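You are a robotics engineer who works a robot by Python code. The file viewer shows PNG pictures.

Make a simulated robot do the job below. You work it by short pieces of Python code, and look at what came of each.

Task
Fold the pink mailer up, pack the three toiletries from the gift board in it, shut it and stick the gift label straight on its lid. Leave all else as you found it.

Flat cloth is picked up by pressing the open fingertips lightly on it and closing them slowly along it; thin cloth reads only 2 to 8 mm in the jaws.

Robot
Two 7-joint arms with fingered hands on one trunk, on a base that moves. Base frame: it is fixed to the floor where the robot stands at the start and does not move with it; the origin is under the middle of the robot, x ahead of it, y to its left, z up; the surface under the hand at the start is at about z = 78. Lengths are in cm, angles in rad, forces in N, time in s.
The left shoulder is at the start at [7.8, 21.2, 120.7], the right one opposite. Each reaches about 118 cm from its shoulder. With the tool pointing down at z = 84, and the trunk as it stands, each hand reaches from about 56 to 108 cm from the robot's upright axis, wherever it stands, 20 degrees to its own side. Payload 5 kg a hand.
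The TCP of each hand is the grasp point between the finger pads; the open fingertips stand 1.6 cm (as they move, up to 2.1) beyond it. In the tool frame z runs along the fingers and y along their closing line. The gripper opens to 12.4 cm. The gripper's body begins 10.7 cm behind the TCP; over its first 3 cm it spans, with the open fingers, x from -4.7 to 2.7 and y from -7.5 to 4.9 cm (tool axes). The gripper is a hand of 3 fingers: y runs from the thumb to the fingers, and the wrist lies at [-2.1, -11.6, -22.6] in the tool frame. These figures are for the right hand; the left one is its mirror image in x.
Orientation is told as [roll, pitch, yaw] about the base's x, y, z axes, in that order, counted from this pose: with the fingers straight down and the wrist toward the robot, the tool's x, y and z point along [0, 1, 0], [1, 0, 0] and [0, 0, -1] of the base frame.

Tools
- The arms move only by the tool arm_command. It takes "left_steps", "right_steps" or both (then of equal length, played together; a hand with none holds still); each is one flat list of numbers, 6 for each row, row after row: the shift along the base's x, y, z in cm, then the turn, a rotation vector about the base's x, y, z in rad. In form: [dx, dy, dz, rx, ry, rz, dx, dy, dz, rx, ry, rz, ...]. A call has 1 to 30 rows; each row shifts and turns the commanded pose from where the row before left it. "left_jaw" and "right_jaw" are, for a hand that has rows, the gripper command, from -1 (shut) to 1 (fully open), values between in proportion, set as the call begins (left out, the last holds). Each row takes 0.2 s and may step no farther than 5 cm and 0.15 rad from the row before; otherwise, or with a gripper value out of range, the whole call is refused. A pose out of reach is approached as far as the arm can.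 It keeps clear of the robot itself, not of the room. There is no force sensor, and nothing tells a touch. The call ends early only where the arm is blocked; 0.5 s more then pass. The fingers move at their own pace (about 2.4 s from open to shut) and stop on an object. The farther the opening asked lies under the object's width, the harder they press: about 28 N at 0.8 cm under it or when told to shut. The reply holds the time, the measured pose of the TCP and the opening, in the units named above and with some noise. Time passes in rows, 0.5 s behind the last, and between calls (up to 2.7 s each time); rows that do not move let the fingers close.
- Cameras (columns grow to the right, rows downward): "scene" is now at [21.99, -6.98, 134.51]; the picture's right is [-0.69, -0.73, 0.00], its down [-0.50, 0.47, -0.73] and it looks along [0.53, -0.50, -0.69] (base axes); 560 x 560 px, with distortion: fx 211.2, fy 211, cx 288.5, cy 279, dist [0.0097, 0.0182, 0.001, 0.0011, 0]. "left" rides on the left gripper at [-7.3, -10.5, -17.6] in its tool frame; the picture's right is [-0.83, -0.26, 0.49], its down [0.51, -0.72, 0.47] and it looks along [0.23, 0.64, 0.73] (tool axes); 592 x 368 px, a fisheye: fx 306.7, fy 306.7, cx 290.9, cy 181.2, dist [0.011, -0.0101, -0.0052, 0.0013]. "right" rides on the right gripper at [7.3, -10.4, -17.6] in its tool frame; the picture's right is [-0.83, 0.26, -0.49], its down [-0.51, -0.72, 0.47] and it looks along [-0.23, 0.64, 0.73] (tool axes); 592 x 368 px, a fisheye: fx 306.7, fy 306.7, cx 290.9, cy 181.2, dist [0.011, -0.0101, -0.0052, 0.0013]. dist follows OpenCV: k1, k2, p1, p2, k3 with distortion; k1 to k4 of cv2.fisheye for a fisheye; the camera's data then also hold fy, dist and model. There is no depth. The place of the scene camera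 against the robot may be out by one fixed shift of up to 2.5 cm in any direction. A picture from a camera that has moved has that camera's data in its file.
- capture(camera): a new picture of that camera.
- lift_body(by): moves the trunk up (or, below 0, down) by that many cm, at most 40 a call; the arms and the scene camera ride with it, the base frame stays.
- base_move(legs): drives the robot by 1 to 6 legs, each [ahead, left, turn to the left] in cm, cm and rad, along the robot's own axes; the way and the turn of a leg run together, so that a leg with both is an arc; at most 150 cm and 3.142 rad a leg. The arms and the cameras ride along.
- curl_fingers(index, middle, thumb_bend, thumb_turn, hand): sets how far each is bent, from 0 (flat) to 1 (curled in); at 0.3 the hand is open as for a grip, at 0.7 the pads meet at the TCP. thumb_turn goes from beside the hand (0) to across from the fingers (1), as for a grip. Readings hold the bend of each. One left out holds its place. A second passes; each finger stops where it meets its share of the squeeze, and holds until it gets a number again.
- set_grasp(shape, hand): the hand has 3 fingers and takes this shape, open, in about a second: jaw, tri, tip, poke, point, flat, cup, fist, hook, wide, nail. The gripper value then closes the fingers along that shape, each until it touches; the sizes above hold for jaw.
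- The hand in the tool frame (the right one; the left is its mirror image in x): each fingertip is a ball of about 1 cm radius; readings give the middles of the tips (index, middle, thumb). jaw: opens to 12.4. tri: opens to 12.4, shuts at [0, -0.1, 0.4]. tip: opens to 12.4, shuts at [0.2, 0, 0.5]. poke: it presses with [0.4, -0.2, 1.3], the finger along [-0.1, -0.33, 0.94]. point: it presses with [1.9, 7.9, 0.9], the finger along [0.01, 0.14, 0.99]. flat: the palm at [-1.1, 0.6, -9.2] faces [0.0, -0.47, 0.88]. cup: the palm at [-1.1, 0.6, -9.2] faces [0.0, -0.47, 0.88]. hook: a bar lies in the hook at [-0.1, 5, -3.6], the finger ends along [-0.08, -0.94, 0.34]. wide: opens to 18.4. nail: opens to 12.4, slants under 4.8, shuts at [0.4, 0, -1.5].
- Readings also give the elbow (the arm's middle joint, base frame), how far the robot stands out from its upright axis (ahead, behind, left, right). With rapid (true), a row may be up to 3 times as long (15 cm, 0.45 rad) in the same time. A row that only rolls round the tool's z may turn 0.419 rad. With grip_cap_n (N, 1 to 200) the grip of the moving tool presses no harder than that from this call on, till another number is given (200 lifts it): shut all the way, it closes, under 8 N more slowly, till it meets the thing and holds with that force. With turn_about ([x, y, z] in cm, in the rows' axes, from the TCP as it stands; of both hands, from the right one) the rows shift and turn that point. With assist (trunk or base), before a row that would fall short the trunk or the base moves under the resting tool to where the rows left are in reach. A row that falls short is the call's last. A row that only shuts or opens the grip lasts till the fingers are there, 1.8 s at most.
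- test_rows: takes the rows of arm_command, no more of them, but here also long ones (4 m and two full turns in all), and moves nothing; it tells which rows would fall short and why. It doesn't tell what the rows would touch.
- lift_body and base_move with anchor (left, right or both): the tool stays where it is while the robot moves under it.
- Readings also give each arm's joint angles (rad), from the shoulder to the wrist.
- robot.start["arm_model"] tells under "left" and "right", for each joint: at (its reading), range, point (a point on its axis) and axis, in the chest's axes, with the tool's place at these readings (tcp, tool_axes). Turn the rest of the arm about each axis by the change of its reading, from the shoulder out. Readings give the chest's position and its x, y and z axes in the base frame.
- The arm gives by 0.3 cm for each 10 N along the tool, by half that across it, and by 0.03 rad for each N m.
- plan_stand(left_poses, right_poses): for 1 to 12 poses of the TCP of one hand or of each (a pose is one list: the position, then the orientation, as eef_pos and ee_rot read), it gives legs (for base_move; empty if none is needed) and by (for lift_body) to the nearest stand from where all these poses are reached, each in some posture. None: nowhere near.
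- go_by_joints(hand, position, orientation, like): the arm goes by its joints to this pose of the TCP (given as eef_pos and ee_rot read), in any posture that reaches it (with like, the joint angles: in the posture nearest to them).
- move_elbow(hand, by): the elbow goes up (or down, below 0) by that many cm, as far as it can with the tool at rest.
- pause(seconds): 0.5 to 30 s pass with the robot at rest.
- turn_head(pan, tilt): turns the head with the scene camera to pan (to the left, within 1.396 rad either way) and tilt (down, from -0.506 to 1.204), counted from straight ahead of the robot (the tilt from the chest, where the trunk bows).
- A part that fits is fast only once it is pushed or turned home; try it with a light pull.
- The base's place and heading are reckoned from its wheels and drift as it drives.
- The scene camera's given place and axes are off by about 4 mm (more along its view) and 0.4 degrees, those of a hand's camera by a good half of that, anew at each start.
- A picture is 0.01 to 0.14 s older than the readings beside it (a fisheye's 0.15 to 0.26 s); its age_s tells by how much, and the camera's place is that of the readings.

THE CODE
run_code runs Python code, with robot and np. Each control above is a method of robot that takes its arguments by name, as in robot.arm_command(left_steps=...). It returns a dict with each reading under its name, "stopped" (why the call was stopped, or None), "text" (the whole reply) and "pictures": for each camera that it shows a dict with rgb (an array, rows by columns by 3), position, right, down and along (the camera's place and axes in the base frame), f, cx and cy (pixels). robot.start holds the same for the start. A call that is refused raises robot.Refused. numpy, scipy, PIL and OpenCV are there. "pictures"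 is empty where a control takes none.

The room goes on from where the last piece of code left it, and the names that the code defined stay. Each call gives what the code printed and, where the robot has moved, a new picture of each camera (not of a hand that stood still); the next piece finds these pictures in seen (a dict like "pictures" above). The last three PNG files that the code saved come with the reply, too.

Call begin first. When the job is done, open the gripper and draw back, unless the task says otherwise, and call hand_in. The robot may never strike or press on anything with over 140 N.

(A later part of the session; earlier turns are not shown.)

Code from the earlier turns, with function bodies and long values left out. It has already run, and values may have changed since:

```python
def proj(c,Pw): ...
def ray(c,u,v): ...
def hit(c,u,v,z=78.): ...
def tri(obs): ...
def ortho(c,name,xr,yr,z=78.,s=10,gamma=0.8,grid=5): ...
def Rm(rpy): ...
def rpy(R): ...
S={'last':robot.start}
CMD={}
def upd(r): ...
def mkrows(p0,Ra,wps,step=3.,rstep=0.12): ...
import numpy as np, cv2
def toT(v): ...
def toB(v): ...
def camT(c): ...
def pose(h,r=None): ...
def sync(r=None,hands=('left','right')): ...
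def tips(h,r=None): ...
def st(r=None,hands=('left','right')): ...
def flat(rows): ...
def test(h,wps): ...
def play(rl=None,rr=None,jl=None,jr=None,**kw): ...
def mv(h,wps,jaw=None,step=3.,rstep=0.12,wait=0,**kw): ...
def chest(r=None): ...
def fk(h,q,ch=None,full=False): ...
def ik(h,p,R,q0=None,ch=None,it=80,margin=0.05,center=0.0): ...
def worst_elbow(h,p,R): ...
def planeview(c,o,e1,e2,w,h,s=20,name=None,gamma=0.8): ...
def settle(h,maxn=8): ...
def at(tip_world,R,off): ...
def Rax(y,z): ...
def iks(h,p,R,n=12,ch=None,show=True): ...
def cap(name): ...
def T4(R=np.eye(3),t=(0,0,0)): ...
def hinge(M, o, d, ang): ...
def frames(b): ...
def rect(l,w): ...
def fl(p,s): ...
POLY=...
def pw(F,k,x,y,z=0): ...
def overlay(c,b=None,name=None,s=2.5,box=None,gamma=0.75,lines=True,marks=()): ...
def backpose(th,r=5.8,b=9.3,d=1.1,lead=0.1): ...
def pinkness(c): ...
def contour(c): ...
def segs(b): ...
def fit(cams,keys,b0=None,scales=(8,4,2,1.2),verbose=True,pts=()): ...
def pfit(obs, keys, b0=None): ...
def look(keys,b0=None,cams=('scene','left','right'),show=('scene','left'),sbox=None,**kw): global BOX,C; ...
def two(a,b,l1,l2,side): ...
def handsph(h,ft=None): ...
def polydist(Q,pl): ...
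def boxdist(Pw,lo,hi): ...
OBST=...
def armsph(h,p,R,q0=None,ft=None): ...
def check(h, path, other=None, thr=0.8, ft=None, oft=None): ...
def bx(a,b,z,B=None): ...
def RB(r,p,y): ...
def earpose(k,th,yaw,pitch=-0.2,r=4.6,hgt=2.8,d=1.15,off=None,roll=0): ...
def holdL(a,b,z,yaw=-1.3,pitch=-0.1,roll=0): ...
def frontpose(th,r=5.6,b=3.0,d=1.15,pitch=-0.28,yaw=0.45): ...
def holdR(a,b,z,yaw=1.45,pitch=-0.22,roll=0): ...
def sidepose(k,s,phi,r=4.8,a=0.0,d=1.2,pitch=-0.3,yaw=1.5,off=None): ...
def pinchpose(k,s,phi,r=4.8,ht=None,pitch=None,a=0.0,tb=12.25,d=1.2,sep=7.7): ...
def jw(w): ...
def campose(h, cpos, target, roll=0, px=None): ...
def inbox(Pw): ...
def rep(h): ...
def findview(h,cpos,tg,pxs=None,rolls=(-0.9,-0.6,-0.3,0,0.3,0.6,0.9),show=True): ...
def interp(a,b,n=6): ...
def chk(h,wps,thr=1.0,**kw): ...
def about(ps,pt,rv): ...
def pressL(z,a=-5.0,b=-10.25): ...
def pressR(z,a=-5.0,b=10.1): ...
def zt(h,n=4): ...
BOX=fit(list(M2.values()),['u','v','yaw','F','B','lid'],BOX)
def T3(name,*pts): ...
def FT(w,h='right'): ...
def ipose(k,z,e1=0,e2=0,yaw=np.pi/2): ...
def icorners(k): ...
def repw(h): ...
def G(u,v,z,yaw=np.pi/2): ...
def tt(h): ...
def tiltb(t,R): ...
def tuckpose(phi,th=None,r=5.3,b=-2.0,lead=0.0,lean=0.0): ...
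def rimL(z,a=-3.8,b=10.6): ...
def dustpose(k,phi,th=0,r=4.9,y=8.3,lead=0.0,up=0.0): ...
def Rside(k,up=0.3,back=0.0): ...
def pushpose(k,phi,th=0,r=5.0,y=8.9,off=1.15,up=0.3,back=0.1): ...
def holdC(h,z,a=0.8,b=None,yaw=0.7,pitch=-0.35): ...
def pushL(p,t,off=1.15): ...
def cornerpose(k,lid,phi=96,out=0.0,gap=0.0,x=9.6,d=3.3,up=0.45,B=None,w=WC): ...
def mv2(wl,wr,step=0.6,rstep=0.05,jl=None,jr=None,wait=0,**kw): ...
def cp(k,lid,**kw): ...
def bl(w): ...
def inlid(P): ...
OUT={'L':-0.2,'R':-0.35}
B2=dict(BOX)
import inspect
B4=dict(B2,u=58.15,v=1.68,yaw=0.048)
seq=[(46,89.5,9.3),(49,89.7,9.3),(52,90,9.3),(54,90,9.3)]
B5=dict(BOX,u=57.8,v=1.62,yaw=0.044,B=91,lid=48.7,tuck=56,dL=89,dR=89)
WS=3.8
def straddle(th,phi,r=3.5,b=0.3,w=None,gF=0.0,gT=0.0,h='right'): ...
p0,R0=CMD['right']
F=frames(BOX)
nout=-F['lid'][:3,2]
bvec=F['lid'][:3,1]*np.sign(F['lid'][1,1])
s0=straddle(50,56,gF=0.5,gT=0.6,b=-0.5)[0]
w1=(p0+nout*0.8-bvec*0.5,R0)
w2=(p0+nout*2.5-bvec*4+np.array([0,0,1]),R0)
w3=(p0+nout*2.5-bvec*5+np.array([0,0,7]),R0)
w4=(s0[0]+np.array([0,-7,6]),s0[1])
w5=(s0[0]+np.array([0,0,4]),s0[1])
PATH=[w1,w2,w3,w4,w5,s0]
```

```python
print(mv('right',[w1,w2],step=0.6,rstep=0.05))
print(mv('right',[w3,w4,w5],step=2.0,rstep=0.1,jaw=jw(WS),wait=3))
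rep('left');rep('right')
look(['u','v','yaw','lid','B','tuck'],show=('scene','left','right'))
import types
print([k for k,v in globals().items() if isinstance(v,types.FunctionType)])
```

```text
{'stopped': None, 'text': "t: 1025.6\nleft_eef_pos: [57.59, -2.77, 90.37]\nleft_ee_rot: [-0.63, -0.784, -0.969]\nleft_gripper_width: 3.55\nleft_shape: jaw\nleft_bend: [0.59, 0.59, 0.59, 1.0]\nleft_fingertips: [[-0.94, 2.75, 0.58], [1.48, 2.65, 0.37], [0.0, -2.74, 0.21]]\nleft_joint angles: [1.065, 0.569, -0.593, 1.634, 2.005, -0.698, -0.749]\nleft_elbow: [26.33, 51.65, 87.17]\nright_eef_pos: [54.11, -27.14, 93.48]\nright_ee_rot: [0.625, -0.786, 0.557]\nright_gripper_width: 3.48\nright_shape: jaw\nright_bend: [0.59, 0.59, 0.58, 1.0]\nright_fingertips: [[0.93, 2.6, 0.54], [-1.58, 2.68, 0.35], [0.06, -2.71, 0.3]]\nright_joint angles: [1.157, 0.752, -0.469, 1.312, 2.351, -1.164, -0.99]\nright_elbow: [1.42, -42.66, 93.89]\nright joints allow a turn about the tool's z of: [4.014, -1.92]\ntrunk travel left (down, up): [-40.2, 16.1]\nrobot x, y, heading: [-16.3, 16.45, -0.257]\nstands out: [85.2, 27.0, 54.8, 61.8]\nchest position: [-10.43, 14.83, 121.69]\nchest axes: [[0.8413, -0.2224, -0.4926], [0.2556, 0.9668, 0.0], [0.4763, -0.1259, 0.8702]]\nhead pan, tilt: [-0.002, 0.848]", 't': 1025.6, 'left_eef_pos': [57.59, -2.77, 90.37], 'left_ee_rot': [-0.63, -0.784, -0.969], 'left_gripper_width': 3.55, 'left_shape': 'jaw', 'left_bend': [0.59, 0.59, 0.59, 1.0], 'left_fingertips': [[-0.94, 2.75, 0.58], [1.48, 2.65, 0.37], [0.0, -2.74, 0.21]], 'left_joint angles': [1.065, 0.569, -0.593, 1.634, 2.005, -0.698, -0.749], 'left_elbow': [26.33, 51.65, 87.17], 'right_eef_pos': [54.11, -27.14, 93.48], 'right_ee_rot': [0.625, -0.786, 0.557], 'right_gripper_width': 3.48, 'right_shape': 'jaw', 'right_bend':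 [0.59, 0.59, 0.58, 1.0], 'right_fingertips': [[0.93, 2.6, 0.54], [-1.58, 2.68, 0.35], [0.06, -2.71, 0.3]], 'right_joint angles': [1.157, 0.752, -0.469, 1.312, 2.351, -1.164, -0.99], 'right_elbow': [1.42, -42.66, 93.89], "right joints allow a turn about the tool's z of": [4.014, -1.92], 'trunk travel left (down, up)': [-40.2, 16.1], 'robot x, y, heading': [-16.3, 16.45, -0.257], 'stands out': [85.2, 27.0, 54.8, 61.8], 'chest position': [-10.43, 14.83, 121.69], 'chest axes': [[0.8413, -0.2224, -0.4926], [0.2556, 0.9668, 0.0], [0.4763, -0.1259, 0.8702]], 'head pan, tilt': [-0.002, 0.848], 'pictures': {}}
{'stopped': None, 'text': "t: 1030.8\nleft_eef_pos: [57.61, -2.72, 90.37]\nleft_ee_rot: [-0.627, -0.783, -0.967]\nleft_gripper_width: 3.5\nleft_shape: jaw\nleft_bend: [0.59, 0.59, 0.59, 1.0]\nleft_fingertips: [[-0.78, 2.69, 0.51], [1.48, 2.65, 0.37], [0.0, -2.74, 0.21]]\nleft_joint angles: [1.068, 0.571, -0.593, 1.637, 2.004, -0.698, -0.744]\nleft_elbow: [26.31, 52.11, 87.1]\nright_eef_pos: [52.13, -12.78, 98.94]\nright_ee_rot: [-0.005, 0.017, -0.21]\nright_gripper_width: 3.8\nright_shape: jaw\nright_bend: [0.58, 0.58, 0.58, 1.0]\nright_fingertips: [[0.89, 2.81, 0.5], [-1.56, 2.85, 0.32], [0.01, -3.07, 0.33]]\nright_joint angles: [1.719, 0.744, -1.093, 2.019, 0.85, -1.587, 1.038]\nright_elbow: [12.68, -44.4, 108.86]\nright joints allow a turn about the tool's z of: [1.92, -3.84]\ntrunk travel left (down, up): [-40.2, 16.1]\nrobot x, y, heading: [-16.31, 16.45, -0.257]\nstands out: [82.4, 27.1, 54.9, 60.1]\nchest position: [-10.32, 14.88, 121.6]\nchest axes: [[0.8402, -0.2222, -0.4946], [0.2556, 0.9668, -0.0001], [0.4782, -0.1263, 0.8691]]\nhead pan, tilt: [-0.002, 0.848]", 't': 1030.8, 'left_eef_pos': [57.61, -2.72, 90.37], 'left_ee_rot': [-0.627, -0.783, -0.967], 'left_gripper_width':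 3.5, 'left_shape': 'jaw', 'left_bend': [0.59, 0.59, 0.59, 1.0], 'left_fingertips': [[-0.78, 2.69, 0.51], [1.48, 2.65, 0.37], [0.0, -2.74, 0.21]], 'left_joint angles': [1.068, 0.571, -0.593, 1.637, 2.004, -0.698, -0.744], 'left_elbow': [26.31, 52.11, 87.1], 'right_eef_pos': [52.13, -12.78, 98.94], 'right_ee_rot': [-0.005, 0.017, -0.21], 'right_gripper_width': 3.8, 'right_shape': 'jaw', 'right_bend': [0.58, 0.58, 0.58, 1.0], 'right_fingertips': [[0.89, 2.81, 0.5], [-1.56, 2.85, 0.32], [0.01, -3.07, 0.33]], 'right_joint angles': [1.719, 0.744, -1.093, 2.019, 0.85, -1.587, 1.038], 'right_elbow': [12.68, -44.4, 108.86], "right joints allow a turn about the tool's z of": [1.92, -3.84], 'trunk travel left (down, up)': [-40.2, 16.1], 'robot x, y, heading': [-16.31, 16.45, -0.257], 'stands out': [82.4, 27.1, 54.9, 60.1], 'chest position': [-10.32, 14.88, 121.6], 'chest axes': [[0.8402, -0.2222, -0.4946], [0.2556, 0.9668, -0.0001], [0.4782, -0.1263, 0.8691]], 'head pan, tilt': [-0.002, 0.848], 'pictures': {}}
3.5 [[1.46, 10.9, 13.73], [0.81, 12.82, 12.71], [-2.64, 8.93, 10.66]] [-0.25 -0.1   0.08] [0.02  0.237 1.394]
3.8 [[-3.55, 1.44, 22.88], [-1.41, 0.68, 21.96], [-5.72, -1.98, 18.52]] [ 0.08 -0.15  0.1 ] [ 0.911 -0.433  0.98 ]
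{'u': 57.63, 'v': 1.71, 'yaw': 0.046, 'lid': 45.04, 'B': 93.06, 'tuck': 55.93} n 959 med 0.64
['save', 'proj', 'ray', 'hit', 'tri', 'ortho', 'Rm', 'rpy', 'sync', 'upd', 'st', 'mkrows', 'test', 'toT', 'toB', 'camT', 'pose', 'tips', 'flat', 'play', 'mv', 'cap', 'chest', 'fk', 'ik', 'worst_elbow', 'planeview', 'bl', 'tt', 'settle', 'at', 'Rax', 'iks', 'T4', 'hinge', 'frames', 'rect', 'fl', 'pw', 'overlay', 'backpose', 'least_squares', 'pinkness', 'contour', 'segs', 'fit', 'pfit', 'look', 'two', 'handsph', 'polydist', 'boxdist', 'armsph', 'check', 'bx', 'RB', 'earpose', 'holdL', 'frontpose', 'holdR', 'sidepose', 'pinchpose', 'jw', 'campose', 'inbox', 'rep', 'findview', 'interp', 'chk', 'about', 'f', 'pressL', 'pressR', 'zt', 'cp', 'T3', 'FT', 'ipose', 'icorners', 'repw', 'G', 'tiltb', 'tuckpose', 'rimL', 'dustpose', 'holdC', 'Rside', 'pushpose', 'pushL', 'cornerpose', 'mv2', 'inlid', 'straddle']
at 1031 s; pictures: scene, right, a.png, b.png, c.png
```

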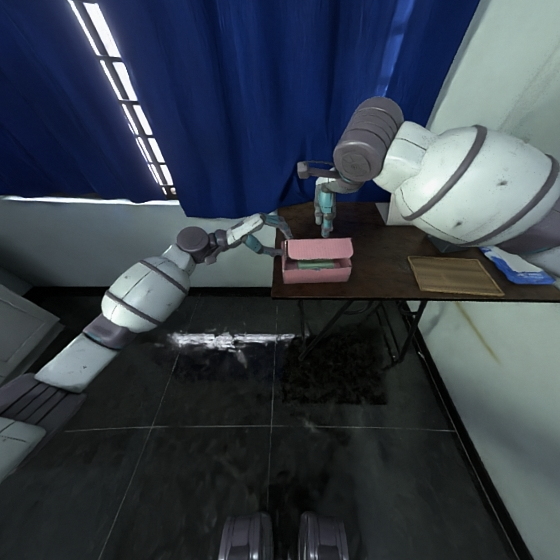

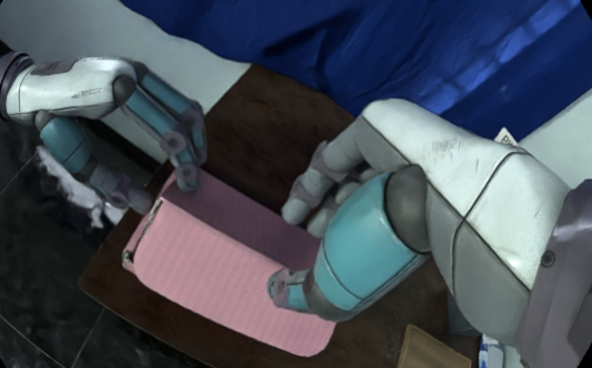

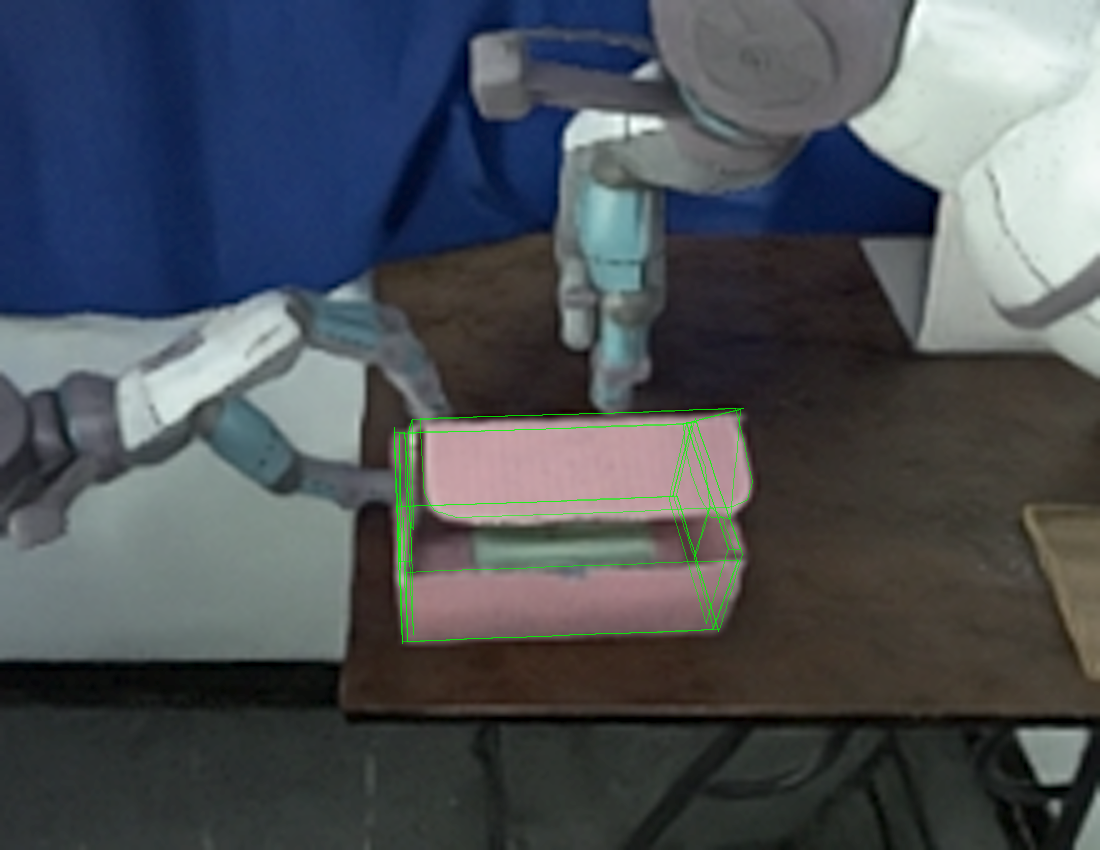

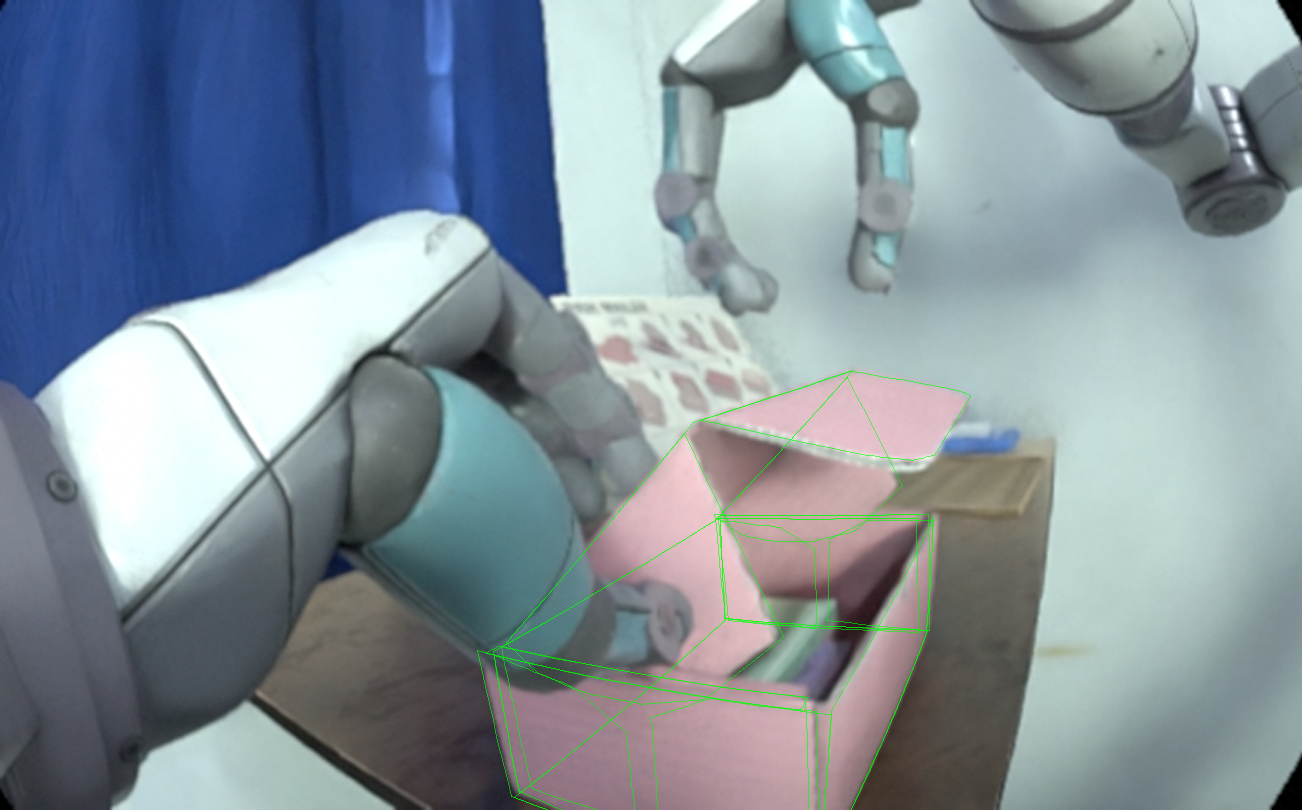

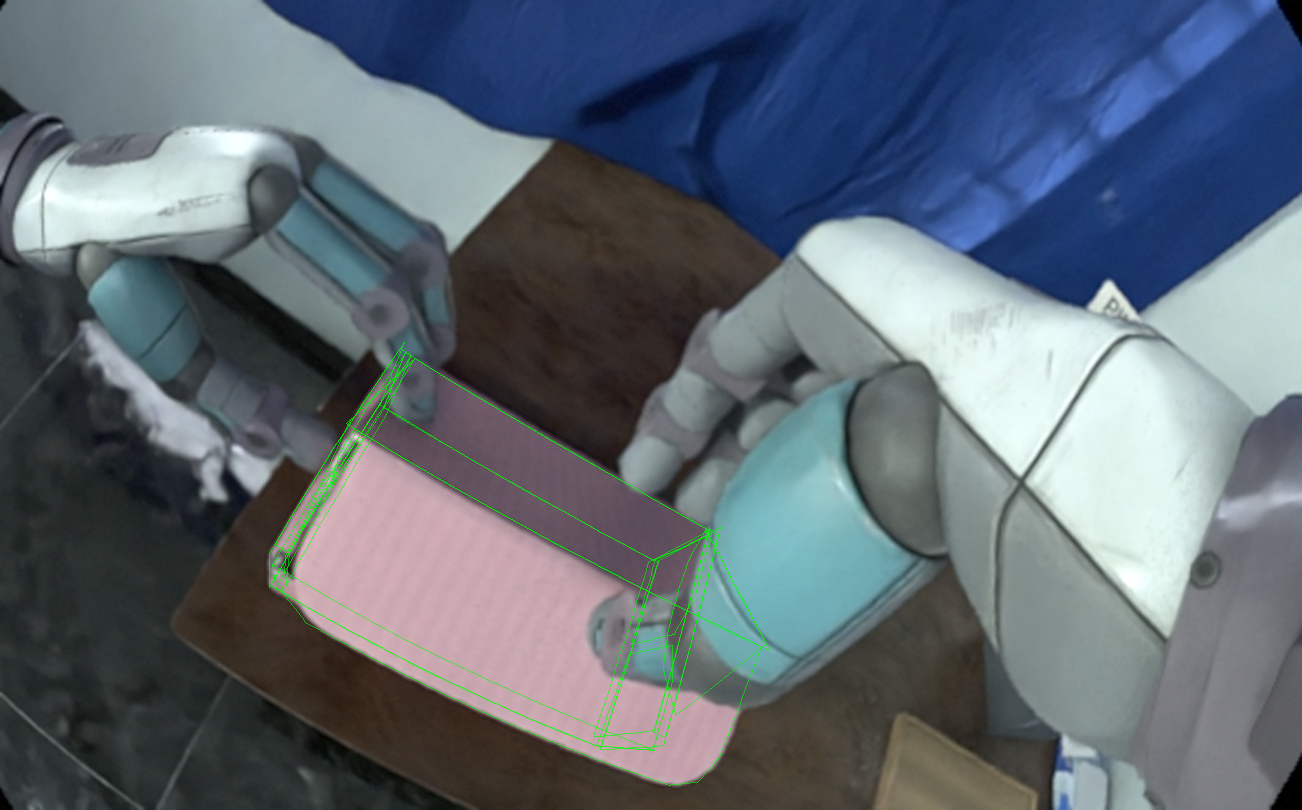

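```python
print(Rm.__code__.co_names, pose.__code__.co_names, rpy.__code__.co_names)
R0=np.array([[0,1,0],[1,0,0],[0,0,-1.]])
st(); rep('left'); rep('right')
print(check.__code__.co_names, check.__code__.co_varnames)
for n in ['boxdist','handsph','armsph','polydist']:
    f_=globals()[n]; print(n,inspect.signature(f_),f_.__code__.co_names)
G_used=set()
for k,v in list(globals().items()):
    if isinstance(v,types.FunctionType):
        def names(c):
            s=set(c.co_names)
            for x in c.co_consts:
                if isinstance(x,types.CodeType): s|=names(x)
            return s
        G_used|={n for n in names(v.__code__) if n in globals() and not isinstance(globals()[n],(types.FunctionType,types.ModuleType))}
print(sorted(G_used))
```

```text
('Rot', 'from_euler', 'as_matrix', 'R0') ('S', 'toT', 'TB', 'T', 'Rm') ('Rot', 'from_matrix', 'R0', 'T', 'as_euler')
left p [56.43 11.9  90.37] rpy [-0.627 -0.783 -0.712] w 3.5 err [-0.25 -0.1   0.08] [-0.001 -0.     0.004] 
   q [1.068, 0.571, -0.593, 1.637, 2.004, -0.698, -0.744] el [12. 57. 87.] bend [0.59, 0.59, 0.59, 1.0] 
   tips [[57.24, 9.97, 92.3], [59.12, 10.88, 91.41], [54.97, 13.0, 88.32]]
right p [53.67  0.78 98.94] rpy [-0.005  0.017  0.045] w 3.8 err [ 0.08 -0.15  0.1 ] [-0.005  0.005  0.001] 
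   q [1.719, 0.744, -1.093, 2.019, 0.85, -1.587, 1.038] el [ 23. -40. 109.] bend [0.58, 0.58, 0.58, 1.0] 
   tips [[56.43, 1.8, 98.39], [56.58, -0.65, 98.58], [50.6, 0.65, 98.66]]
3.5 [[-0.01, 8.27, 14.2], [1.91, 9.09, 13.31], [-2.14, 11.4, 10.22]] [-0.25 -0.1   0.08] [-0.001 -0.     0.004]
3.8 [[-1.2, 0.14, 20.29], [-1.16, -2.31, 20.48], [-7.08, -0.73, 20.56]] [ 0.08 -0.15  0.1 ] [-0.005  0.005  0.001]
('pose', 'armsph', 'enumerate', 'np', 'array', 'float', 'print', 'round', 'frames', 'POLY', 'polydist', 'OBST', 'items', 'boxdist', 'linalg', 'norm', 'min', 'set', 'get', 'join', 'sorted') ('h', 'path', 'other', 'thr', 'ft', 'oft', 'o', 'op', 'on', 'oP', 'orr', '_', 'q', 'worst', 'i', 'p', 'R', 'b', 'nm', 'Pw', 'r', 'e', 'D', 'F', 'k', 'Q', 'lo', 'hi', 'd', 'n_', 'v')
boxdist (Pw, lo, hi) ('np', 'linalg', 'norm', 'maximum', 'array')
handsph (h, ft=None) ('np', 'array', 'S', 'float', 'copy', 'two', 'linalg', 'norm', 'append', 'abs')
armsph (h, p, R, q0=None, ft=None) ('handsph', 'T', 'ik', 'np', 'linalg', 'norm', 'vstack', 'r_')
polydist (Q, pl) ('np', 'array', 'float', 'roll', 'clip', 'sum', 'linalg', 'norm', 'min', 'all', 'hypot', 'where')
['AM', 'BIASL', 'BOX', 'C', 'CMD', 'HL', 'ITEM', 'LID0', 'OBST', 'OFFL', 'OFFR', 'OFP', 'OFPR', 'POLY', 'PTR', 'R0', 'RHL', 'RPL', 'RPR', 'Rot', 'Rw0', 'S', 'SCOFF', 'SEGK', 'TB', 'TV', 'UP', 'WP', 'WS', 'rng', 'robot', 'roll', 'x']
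at 1031 s; pictures: none, as the robot has not moved
```

```python
o_=armsph('left',*CMD['left'],ft=FT(0,'left'))
print(len(o_),[type(x_) for x_ in o_]); print(o_[0]); print(np.round(o_[2],1)); print(o_[3:])
hs=handsph('left',FT(0,'left')); print(len(hs)); print(np.round(hs[1],1).tolist() if len(hs)>1 else hs)
print(POLY.keys(), OBST)
```

```text
5 [<class 'list'>, <class 'numpy.ndarray'>, <class 'numpy.ndarray'>, <class 'numpy.ndarray'>, <class 'numpy.float64'>]
['idx', 'idx', 'idx', 'idx', 'idx', 'idxtip', 'idx', 'idx', 'idx', 'idx', 'idx', 'idx', 'mid', 'mid', 'mid', 'mid', 'mid', 'midtip', 'mid', 'mid', 'mid', 'mid', 'mid', 'mid', 'palm', 'palm', 'palm', 'palm', 'palm', 'palm', 'palm', 'palm', 'palm', 'palm', 'palm', 'palm', 'palm', 'palm', 'palm', 'palm', 'thb', 'thb', 'thb', 'thb', 'thb', 'thb', 'thb', 'thb', 'thb', 'thb', 'thb', 'thbtip', 'wrist', 'wrist', 'wrist', 'wrist', 'cam', 'cam', 'cam', 'cam', 'arm', 'arm', 'arm', 'arm', 'arm']
[1.2 1.2 1.2 1.1 1.1 1.  1.4 1.4 1.3 1.3 1.3 1.2 1.2 1.2 1.2 1.1 1.1 1.
 1.4 1.4 1.3 1.3 1.3 1.2 1.5 1.6 1.6 1.7 1.7 1.8 1.8 1.9 1.5 1.6 1.6 1.7
 1.7 1.8 1.8 1.9 2.  1.9 1.8 1.6 1.5 1.4 1.3 1.3 1.2 1.2 1.1 1.  2.8 3.1
 3.4 5.2 1.5 1.7 2.  2.2 4.8 7.2 7.2 5.5 6.5]
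(array([ 1.07343516,  0.56705098, -0.59266726,  1.62407981,  2.00680867,
       -0.70676765, -0.75048669]), np.float64(0.009481758599187533))
3
[[-0.9, 2.7, -4.8], [-0.9, 2.4, -3.8], [-0.9, 2.1, -2.8], [-0.9, 1.7, -1.8], [-0.9, 1.4, -0.8], [-0.8, 1.0, 0.5], [-1.0, 4.6, -10.6], [-1.0, 4.2, -9.4], [-1.0, 3.8, -8.3], [-1.0, 3.5, -7.1], [-0.9, 3.1, -5.9], [-0.9, 2.7, -4.8], [1.5, 2.9, -4.8], [1.5, 2.6, -3.8], [1.6, 2.2, -2.8], [1.6, 1.8, -1.8], [1.6, 1.5, -0.8], [1.6, 1.0, 0.5], [1.5, 5.0, -10.4], [1.5, 4.6, -9.3], [1.5, 4.2, -8.1], [1.5, 3.8, -7.0], [1.5, 3.3, -5.9], [1.5, 2.9, -4.8], [-1.0, 4.6, -10.9], [-0.9, 3.2, -11.6], [-0.7, 1.9, -12.2], [-0.6, 0.5, -12.9], [-0.4, -0.9, -13.5], [-0.3, -2.3, -14.2], [-0.1, -3.6, -14.8], [0.0, -5.0, -15.5], [1.6, 4.6, -10.9], [1.7, 3.2, -11.6], [1.8, 1.9, -12.2], [1.9, 0.5, -12.9], [1.9, -0.9, -13.5], [2.0, -2.3, -14.2], [2.1, -3.6, -14.8], [2.2, -5.0, -15.5], [-1.2, -2.8, -12.3], [-1.1, -2.7, -10.8], [-1.1, -2.7, -9.3], [-1.0, -2.6, -7.8], [-1.0, -2.6, -6.3], [-1.0, -2.6, -6.3], [-0.8, -2.3, -5.2], [-0.7, -2.1, -4.2], [-0.5, -1.8, -3.1], [-0.4, -1.6, -2.0], [-0.2, -1.4, -1.0], [0.0, -1.0, 0.4], [2.1, -6.5, -16.0], [2.1, -7.8, -17.6], [2.1, -9.0, -19.2], [2.1, -11.6, -22.6], [-1.0, -10.0, -20.0], [-3.3, -10.3, -19.5], [-5.7, -10.7, -19.0], [-8.0, -11.0, -18.5]]
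dict_keys(['base', 'F', 'B', 'lid', 'tuck', 'eFL', 'eFR', 'eBL', 'eBR', 'dL', 'dR', 'sL', 'sR', 'rL', 'rR', 'iL', 'iR']) {'table': ([44.7, -76, 76.3], [104, 15.8, 78]), 'board': ([44.5, -58.5, 78], [63, -33, 78.9]), 'disp': ([63.5, -60, 78], [79, -45, 87.5]), 'card': ([83, -76, 78], [104, -32.5, 105]), 'wall': ([-100, -200, 0], [200, -75, 300]), 'curtain': ([99, -100, 60], [200, 200, 300]), 'label': ([61, -59, 85], [74, -49, 86])}
at 1031 s; pictures: none, as the robot has not moved
```

```python
B6=dict(BOX,u=57.7,v=1.68,yaw=0.045,B=91.5,lid=47.3,tuck=56)
BOX.update(B6)
def clear(h,p,R,b,ft=None,other=None,oft=None,q0=None):
    nm,Pw,r,q,e=armsph(h,p,R,q0=q0,ft=ft); FF=frames(b); D={}
    for k in POLY:
        Q=(np.linalg.inv(FF[k])@np.c_[Pw,np.ones(len(Pw))].T).T[:,:3]
        D[k]=polydist(Q,POLY[k])-r-0.15
    for k,(lo,hi) in OBST.items(): D[k]=boxdist(Pw,lo,hi)-r
    if other is not None:
        o='left' if h=='right' else 'right'
        on,oP,orr,_,_=armsph(o,*other,ft=oft)
        D['other']=(np.linalg.norm(Pw[:,None]-oP[None],axis=2)-r[:,None]-orr[None]).min(1)
    out={}
    for k,d in D.items():
        for n_,v_ in zip(nm,d): out[(n_,k)]=min(out.get((n_,k),99),v_)
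    return out,q,e
import time
t0=time.time()
o_=armsph('left',*CMD['left'],ft=FT(0,'left')); print([np.shape(x_) for x_ in o_])
def stop_pose(R,z=5.0,b=0.0,gap=0.0,Bw=90):
    ft=FT(0,'left'); avec=np.array([np.cos(BOX['yaw']),np.sin(BOX['yaw']),0])
    i=int(np.argmin((R@ft.T).T@avec))
    a=6.75+z*np.cos(np.radians(Bw))+0.15+1.0+gap
    return at(bx(a,b,z),R,ft[i]),i
res=[]
sR=[straddle(th,phi,b=-0.5)[0] for th,phi in [(50,56),(55,100)]]
for rl_ in (-0.9,-0.6,-0.3,0):
  for pt_ in (-0.6,-0.3,0,0.3):
    for yw_ in (-0.3,-0.6,-0.9,-1.2,-1.5):
        R=RB(rl_,pt_,yw_); (p,R),i=stop_pose(R)
        D,q,e=clear('left',p,R,dict(BOX,B=90,lid=50),ft=FT(0,'left'),other=sR[0],oft=FT(WS))
        m=min((v,k) for k,v in D.items() if not(k[0].endswith('tip')))
        mo=min(v for k,v in D.items() if k[1]=='other')
        if e<0.1 and m[0]>-0.05: res.append((rl_,pt_,yw_,i,round(m[0],2),m[1],round(mo,1),np.round(q,2).tolist()))
for r_ in res: print(r_)
print(time.time()-t0)
```

```text
[(65,), (65, 3), (65,), (7,), ()]
(-0.9, -0.6, -0.9, 2, np.float64(0.12), ('thb', 'B'), np.float64(10.8), [1.44, 0.17, -0.71, 0.74, 2.16, -1.21, -0.92])
(-0.9, -0.3, -0.9, 2, np.float64(0.26), ('thb', 'B'), np.float64(10.9), [1.52, 0.19, -0.87, 0.76, 2.06, -1.18, -0.61])
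(-0.9, 0, -0.6, 2, np.float64(0.17), ('thb', 'B'), np.float64(10.1), [1.53, 0.34, -1.03, 1.06, 1.84, -0.91, 0.02])
(-0.9, 0, -0.9, 2, np.float64(0.43), ('thb', 'B'), np.float64(11.0), [1.63, 0.16, -1.01, 0.66, 1.98, -1.25, -0.36])
(-0.9, 0.3, -0.3, 2, np.float64(0.17), ('thb', 'B'), np.float64(8.1), [1.58, 0.4, -1.16, 1.19, 1.6, -0.85, 0.68])
(-0.9, 0.3, -0.6, 2, np.float64(0.42), ('thb', 'B'), np.float64(9.8), [1.64, 0.26, -1.13, 0.9, 1.82, -1.11, 0.23])
(-0.9, 0.3, -0.9, 2, np.float64(0.62), ('thb', 'B'), np.float64(11.3), [1.76, 0.02, -1.12, 0.38, 1.92, -1.42, -0.23])
(-0.6, -0.6, -1.2, 0, np.float64(0.29), ('thb', 'B'), np.float64(10.8), [1.5, 0.16, -0.76, 0.69, 2.08, -1.31, -1.1])
(-0.6, -0.3, -1.2, 0, np.float64(0.26), ('thb', 'B'), np.float64(11.0), [1.6, 0.18, -0.93, 0.71, 1.96, -1.3, -0.83])
(-0.6, 0, -0.6, 2, np.float64(-0.02), ('thb', 'B'), np.float64(5.0), [1.61, 0.37, -1.15, 1.21, 1.53, -0.87, 0.22])
(-0.6, 0, -0.9, 2, np.float64(0.17), ('thb', 'B'), np.float64(7.0), [1.65, 0.26, -1.11, 0.95, 1.76, -1.1, -0.23])
(-0.6, 0, -1.2, 2, np.float64(0.34), ('thb', 'B'), np.float64(8.9), [1.73, 0.08, -1.09, 0.58, 1.86, -1.37, -0.63])
(-0.6, 0.3, -0.3, 2, np.float64(0.14), ('thb', 'B'), np.float64(2.8), [1.66, 0.35, -1.2, 1.2, 1.36, -1.03, 0.74])
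(-0.6, 0.3, -0.6, 2, np.float64(0.29), ('thb', 'B'), np.float64(4.2), [1.71, 0.26, -1.21, 0.98, 1.59, -1.13, 0.29])
(-0.6, 0.3, -0.9, 2, np.float64(0.4), ('thb', 'B'), np.float64(5.5), [1.77, 0.12, -1.2, 0.7, 1.72, -1.31, -0.13])
(-0.3, -0.6, -1.5, 0, np.float64(0.24), ('idx', 'B'), np.float64(9.1), [1.55, 0.15, -0.79, 0.68, 2.01, -1.36, -1.3])
(-0.3, -0.3, -1.5, 0, np.float64(0.27), ('idx', 'B'), np.float64(8.0), [1.64, 0.16, -0.96, 0.74, 1.86, -1.34, -1.07])
(-0.3, 0, -1.2, 0, np.float64(0.03), ('thb', 'B'), np.float64(6.7), [1.7, 0.25, -1.15, 0.99, 1.65, -1.18, -0.51])
(-0.3, 0, -1.5, 0, np.float64(0.3), ('idx', 'B'), np.float64(8.2), [1.75, 0.11, -1.12, 0.7, 1.73, -1.4, -0.9])
(-0.3, 0.3, -1.2, 0, np.float64(0.19), ('thb', 'B'), np.float64(2.1), [1.82, 0.11, -1.27, 0.78, 1.59, -1.37, -0.42])
(-0.3, 0.3, -1.5, 0, np.float64(0.32), ('idx', 'B'), np.float64(3.6), [1.86, -0.03, -1.27, 0.52, 1.62, -1.5, -0.82])
2.256408214569092
at 1031 s; pictures: none, as the robot has not moved
```

```python
BOX.update(B6)
_=mv('right',[straddle(49,56,b=-0.5,gF=0.6,gT=0.6)[0]],step=1.0,rstep=0.06)
_=mv('right',[straddle(50.5,57,b=-0.5)[0]],step=0.25,rstep=0.03,wait=3)
rep('left');rep('right')
look(['u','v','yaw','lid','B','tuck'],show=('scene','left','right'))
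```

```text
3.43 [[-0.18, 8.26, 14.23], [1.83, 9.12, 13.31], [-2.21, 11.41, 10.2]] [-0.25 -0.11  0.07] [-0.003 -0.001  0.004]
3.79 [[-1.27, 0.31, 15.59], [-1.22, -2.14, 15.78], [-7.14, -0.58, 15.91]] [ 0.15 -0.07  0.23] [-0.004 -0.002  0.001]
{'u': 57.6, 'v': 1.72, 'yaw': 0.044, 'lid': 43.73, 'B': 94.12, 'tuck': 58.65} n 963 med 0.63
at 1034 s; pictures: scene, right, a.png, b.png, c.png
```

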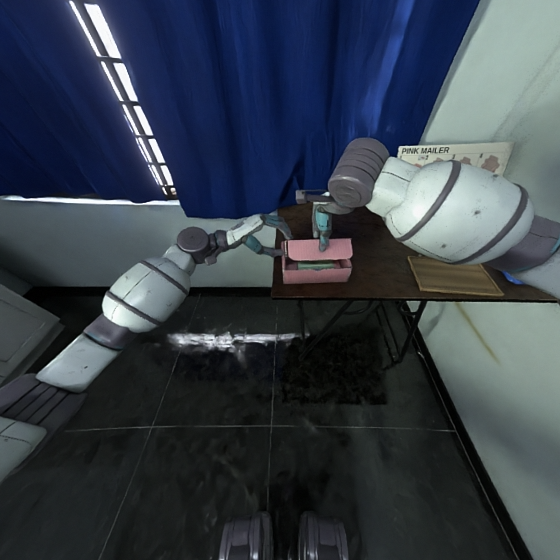

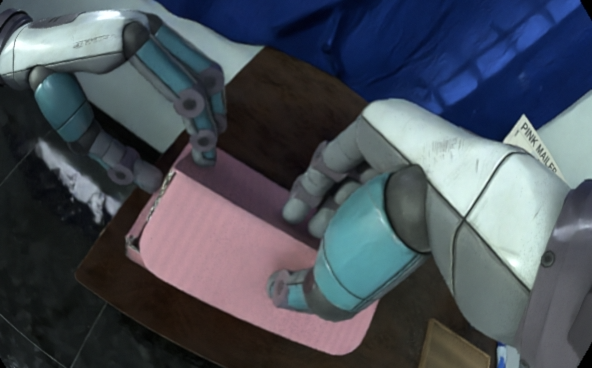

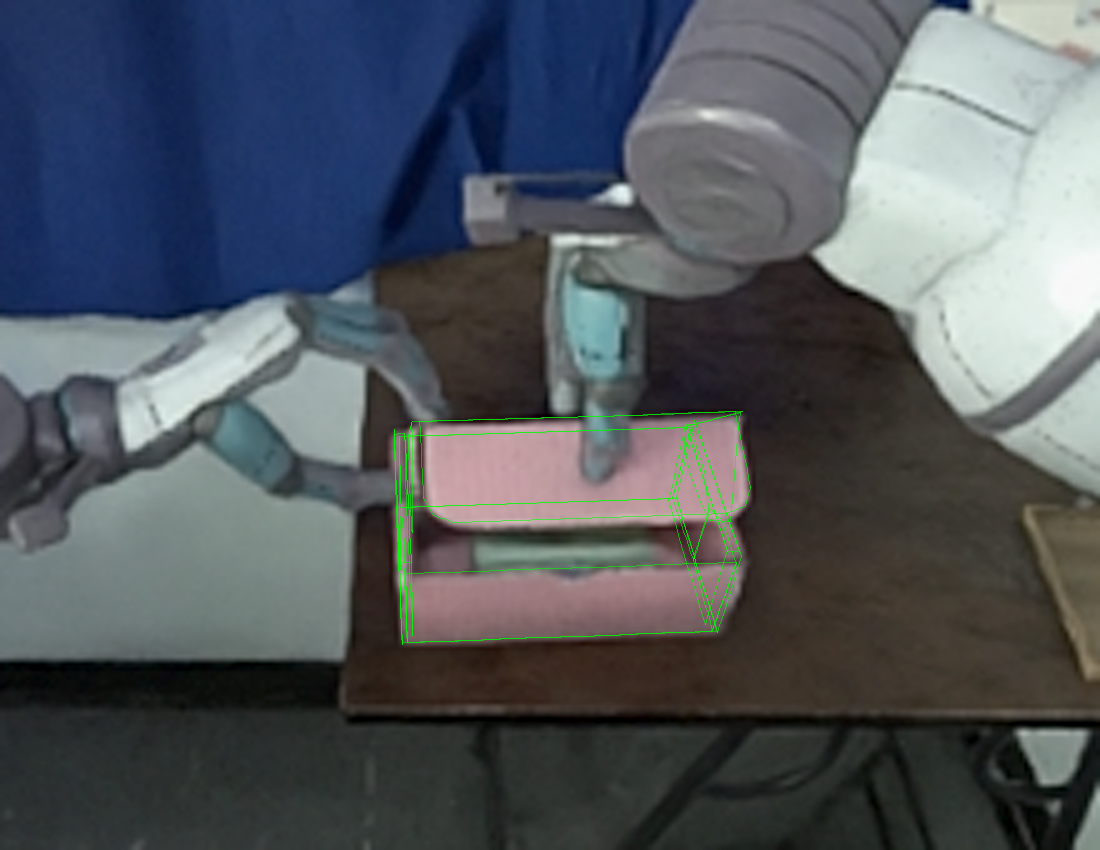

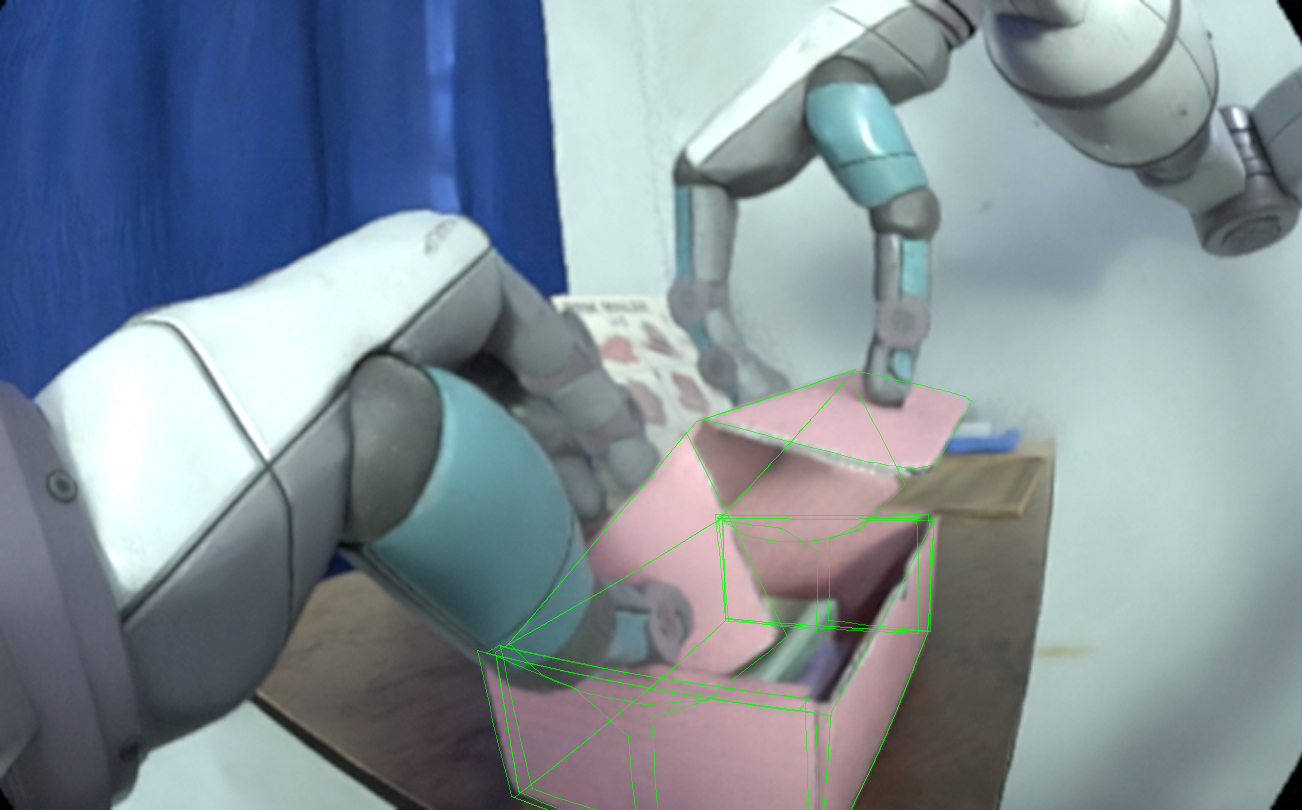

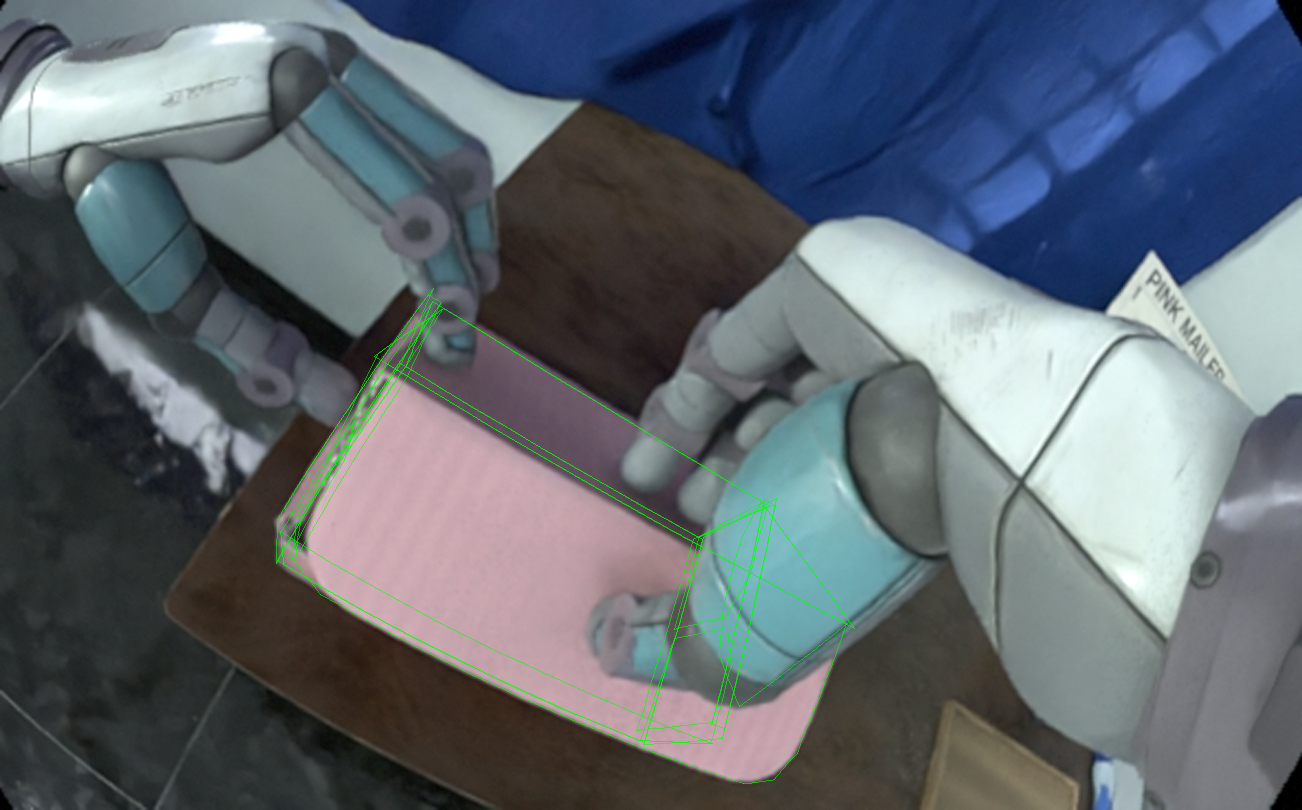

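```python
BOX.update(B6)
pL,RL_=CMD['left']
RST=RB(-0.9,-0.35,-0.9)
sp=lambda g,z=5.0: bl(stop_pose(RST,z=z,b=0.0,gap=g)[0])
wl=[(pL+nout*1.0+bvec*0.5,RL_),(pL+nout*2.5+bvec*3.0,RL_)]
wl2=[(sp(3.0,9)[0]+bvec*10,RST),(sp(2.5,5.5)[0]+bvec*3,RST),sp(1.0)]
chk('left',wl,thr=0.8,ft=FT(3.4,'left'),other=CMD['right'],oft=FT(WS))
cur=wl[-1]; path=[]
for w_ in wl2: path+=interp(cur,w_); cur=w_
check('left',[(p_,BOX) for p_ in path],thr=1.0,ft=FT(0,'left'),other=CMD['right'],oft=FT(WS))
check('left',[(p_,BOX) for p_ in path[:8]],thr=1.0,ft=FT(3.4,'left'),other=CMD['right'],oft=FT(WS))
test('left',wl+wl2+[sp(0)])
```

```text
clear: idxtip/lid -0.0@0, midtip/lid 0.6@0, idx/lid 0.6@0, thbtip/dL 0.6@0, idxtip/dL 0.6@0, midtip/dL 0.7@0, idx/dL 0.7@0 | q [ 1.09  0.59 -0.56  1.59  2.04 -0.76 -0.76]
  clear:  | q [ 1.53  0.16 -0.82  0.66  2.07 -1.22 -0.7 ]
  clear:  | q [ 1.57  0.23 -0.8   0.64  2.1  -1.31 -0.71]
every row is in reach
left fingertips at the last pose, as now bent (base frame): [[64.9, -17.8, 84.9], [66.6, -17.6, 83.2], [63.4, -13.0, 82.5]]
at 1034 s; pictures: scene
```

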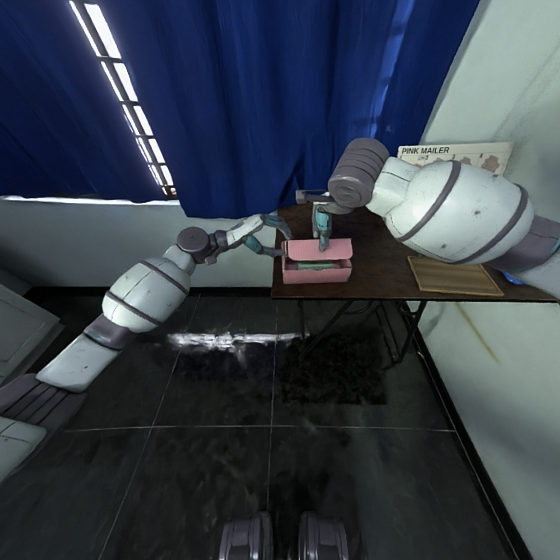

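```python
_=mv('left',wl,step=0.6,rstep=0.05)
_=mv('left',wl2[:1],step=1.5,rstep=0.08,jaw=-1)
_=mv('left',wl2[1:],step=1.0,rstep=0.08,wait=3)
rep('left');rep('right')
look([],show=('scene','left','right'))
```

```text
0.0 [[9.05, -1.24, 6.09], [10.67, -0.49, 4.28], [9.29, -0.18, 5.22]] [-0.32 -0.03 -0.  ] [ 0.001  0.006 -0.   ]
3.78 [[-1.22, 0.31, 15.55], [-1.17, -2.14, 15.74], [-7.02, -0.63, 15.82]] [ 0.2  -0.07  0.19] [-0.004 -0.002  0.001]
at 1041 s; pictures: scene, left, a.png, b.png, c.png
```

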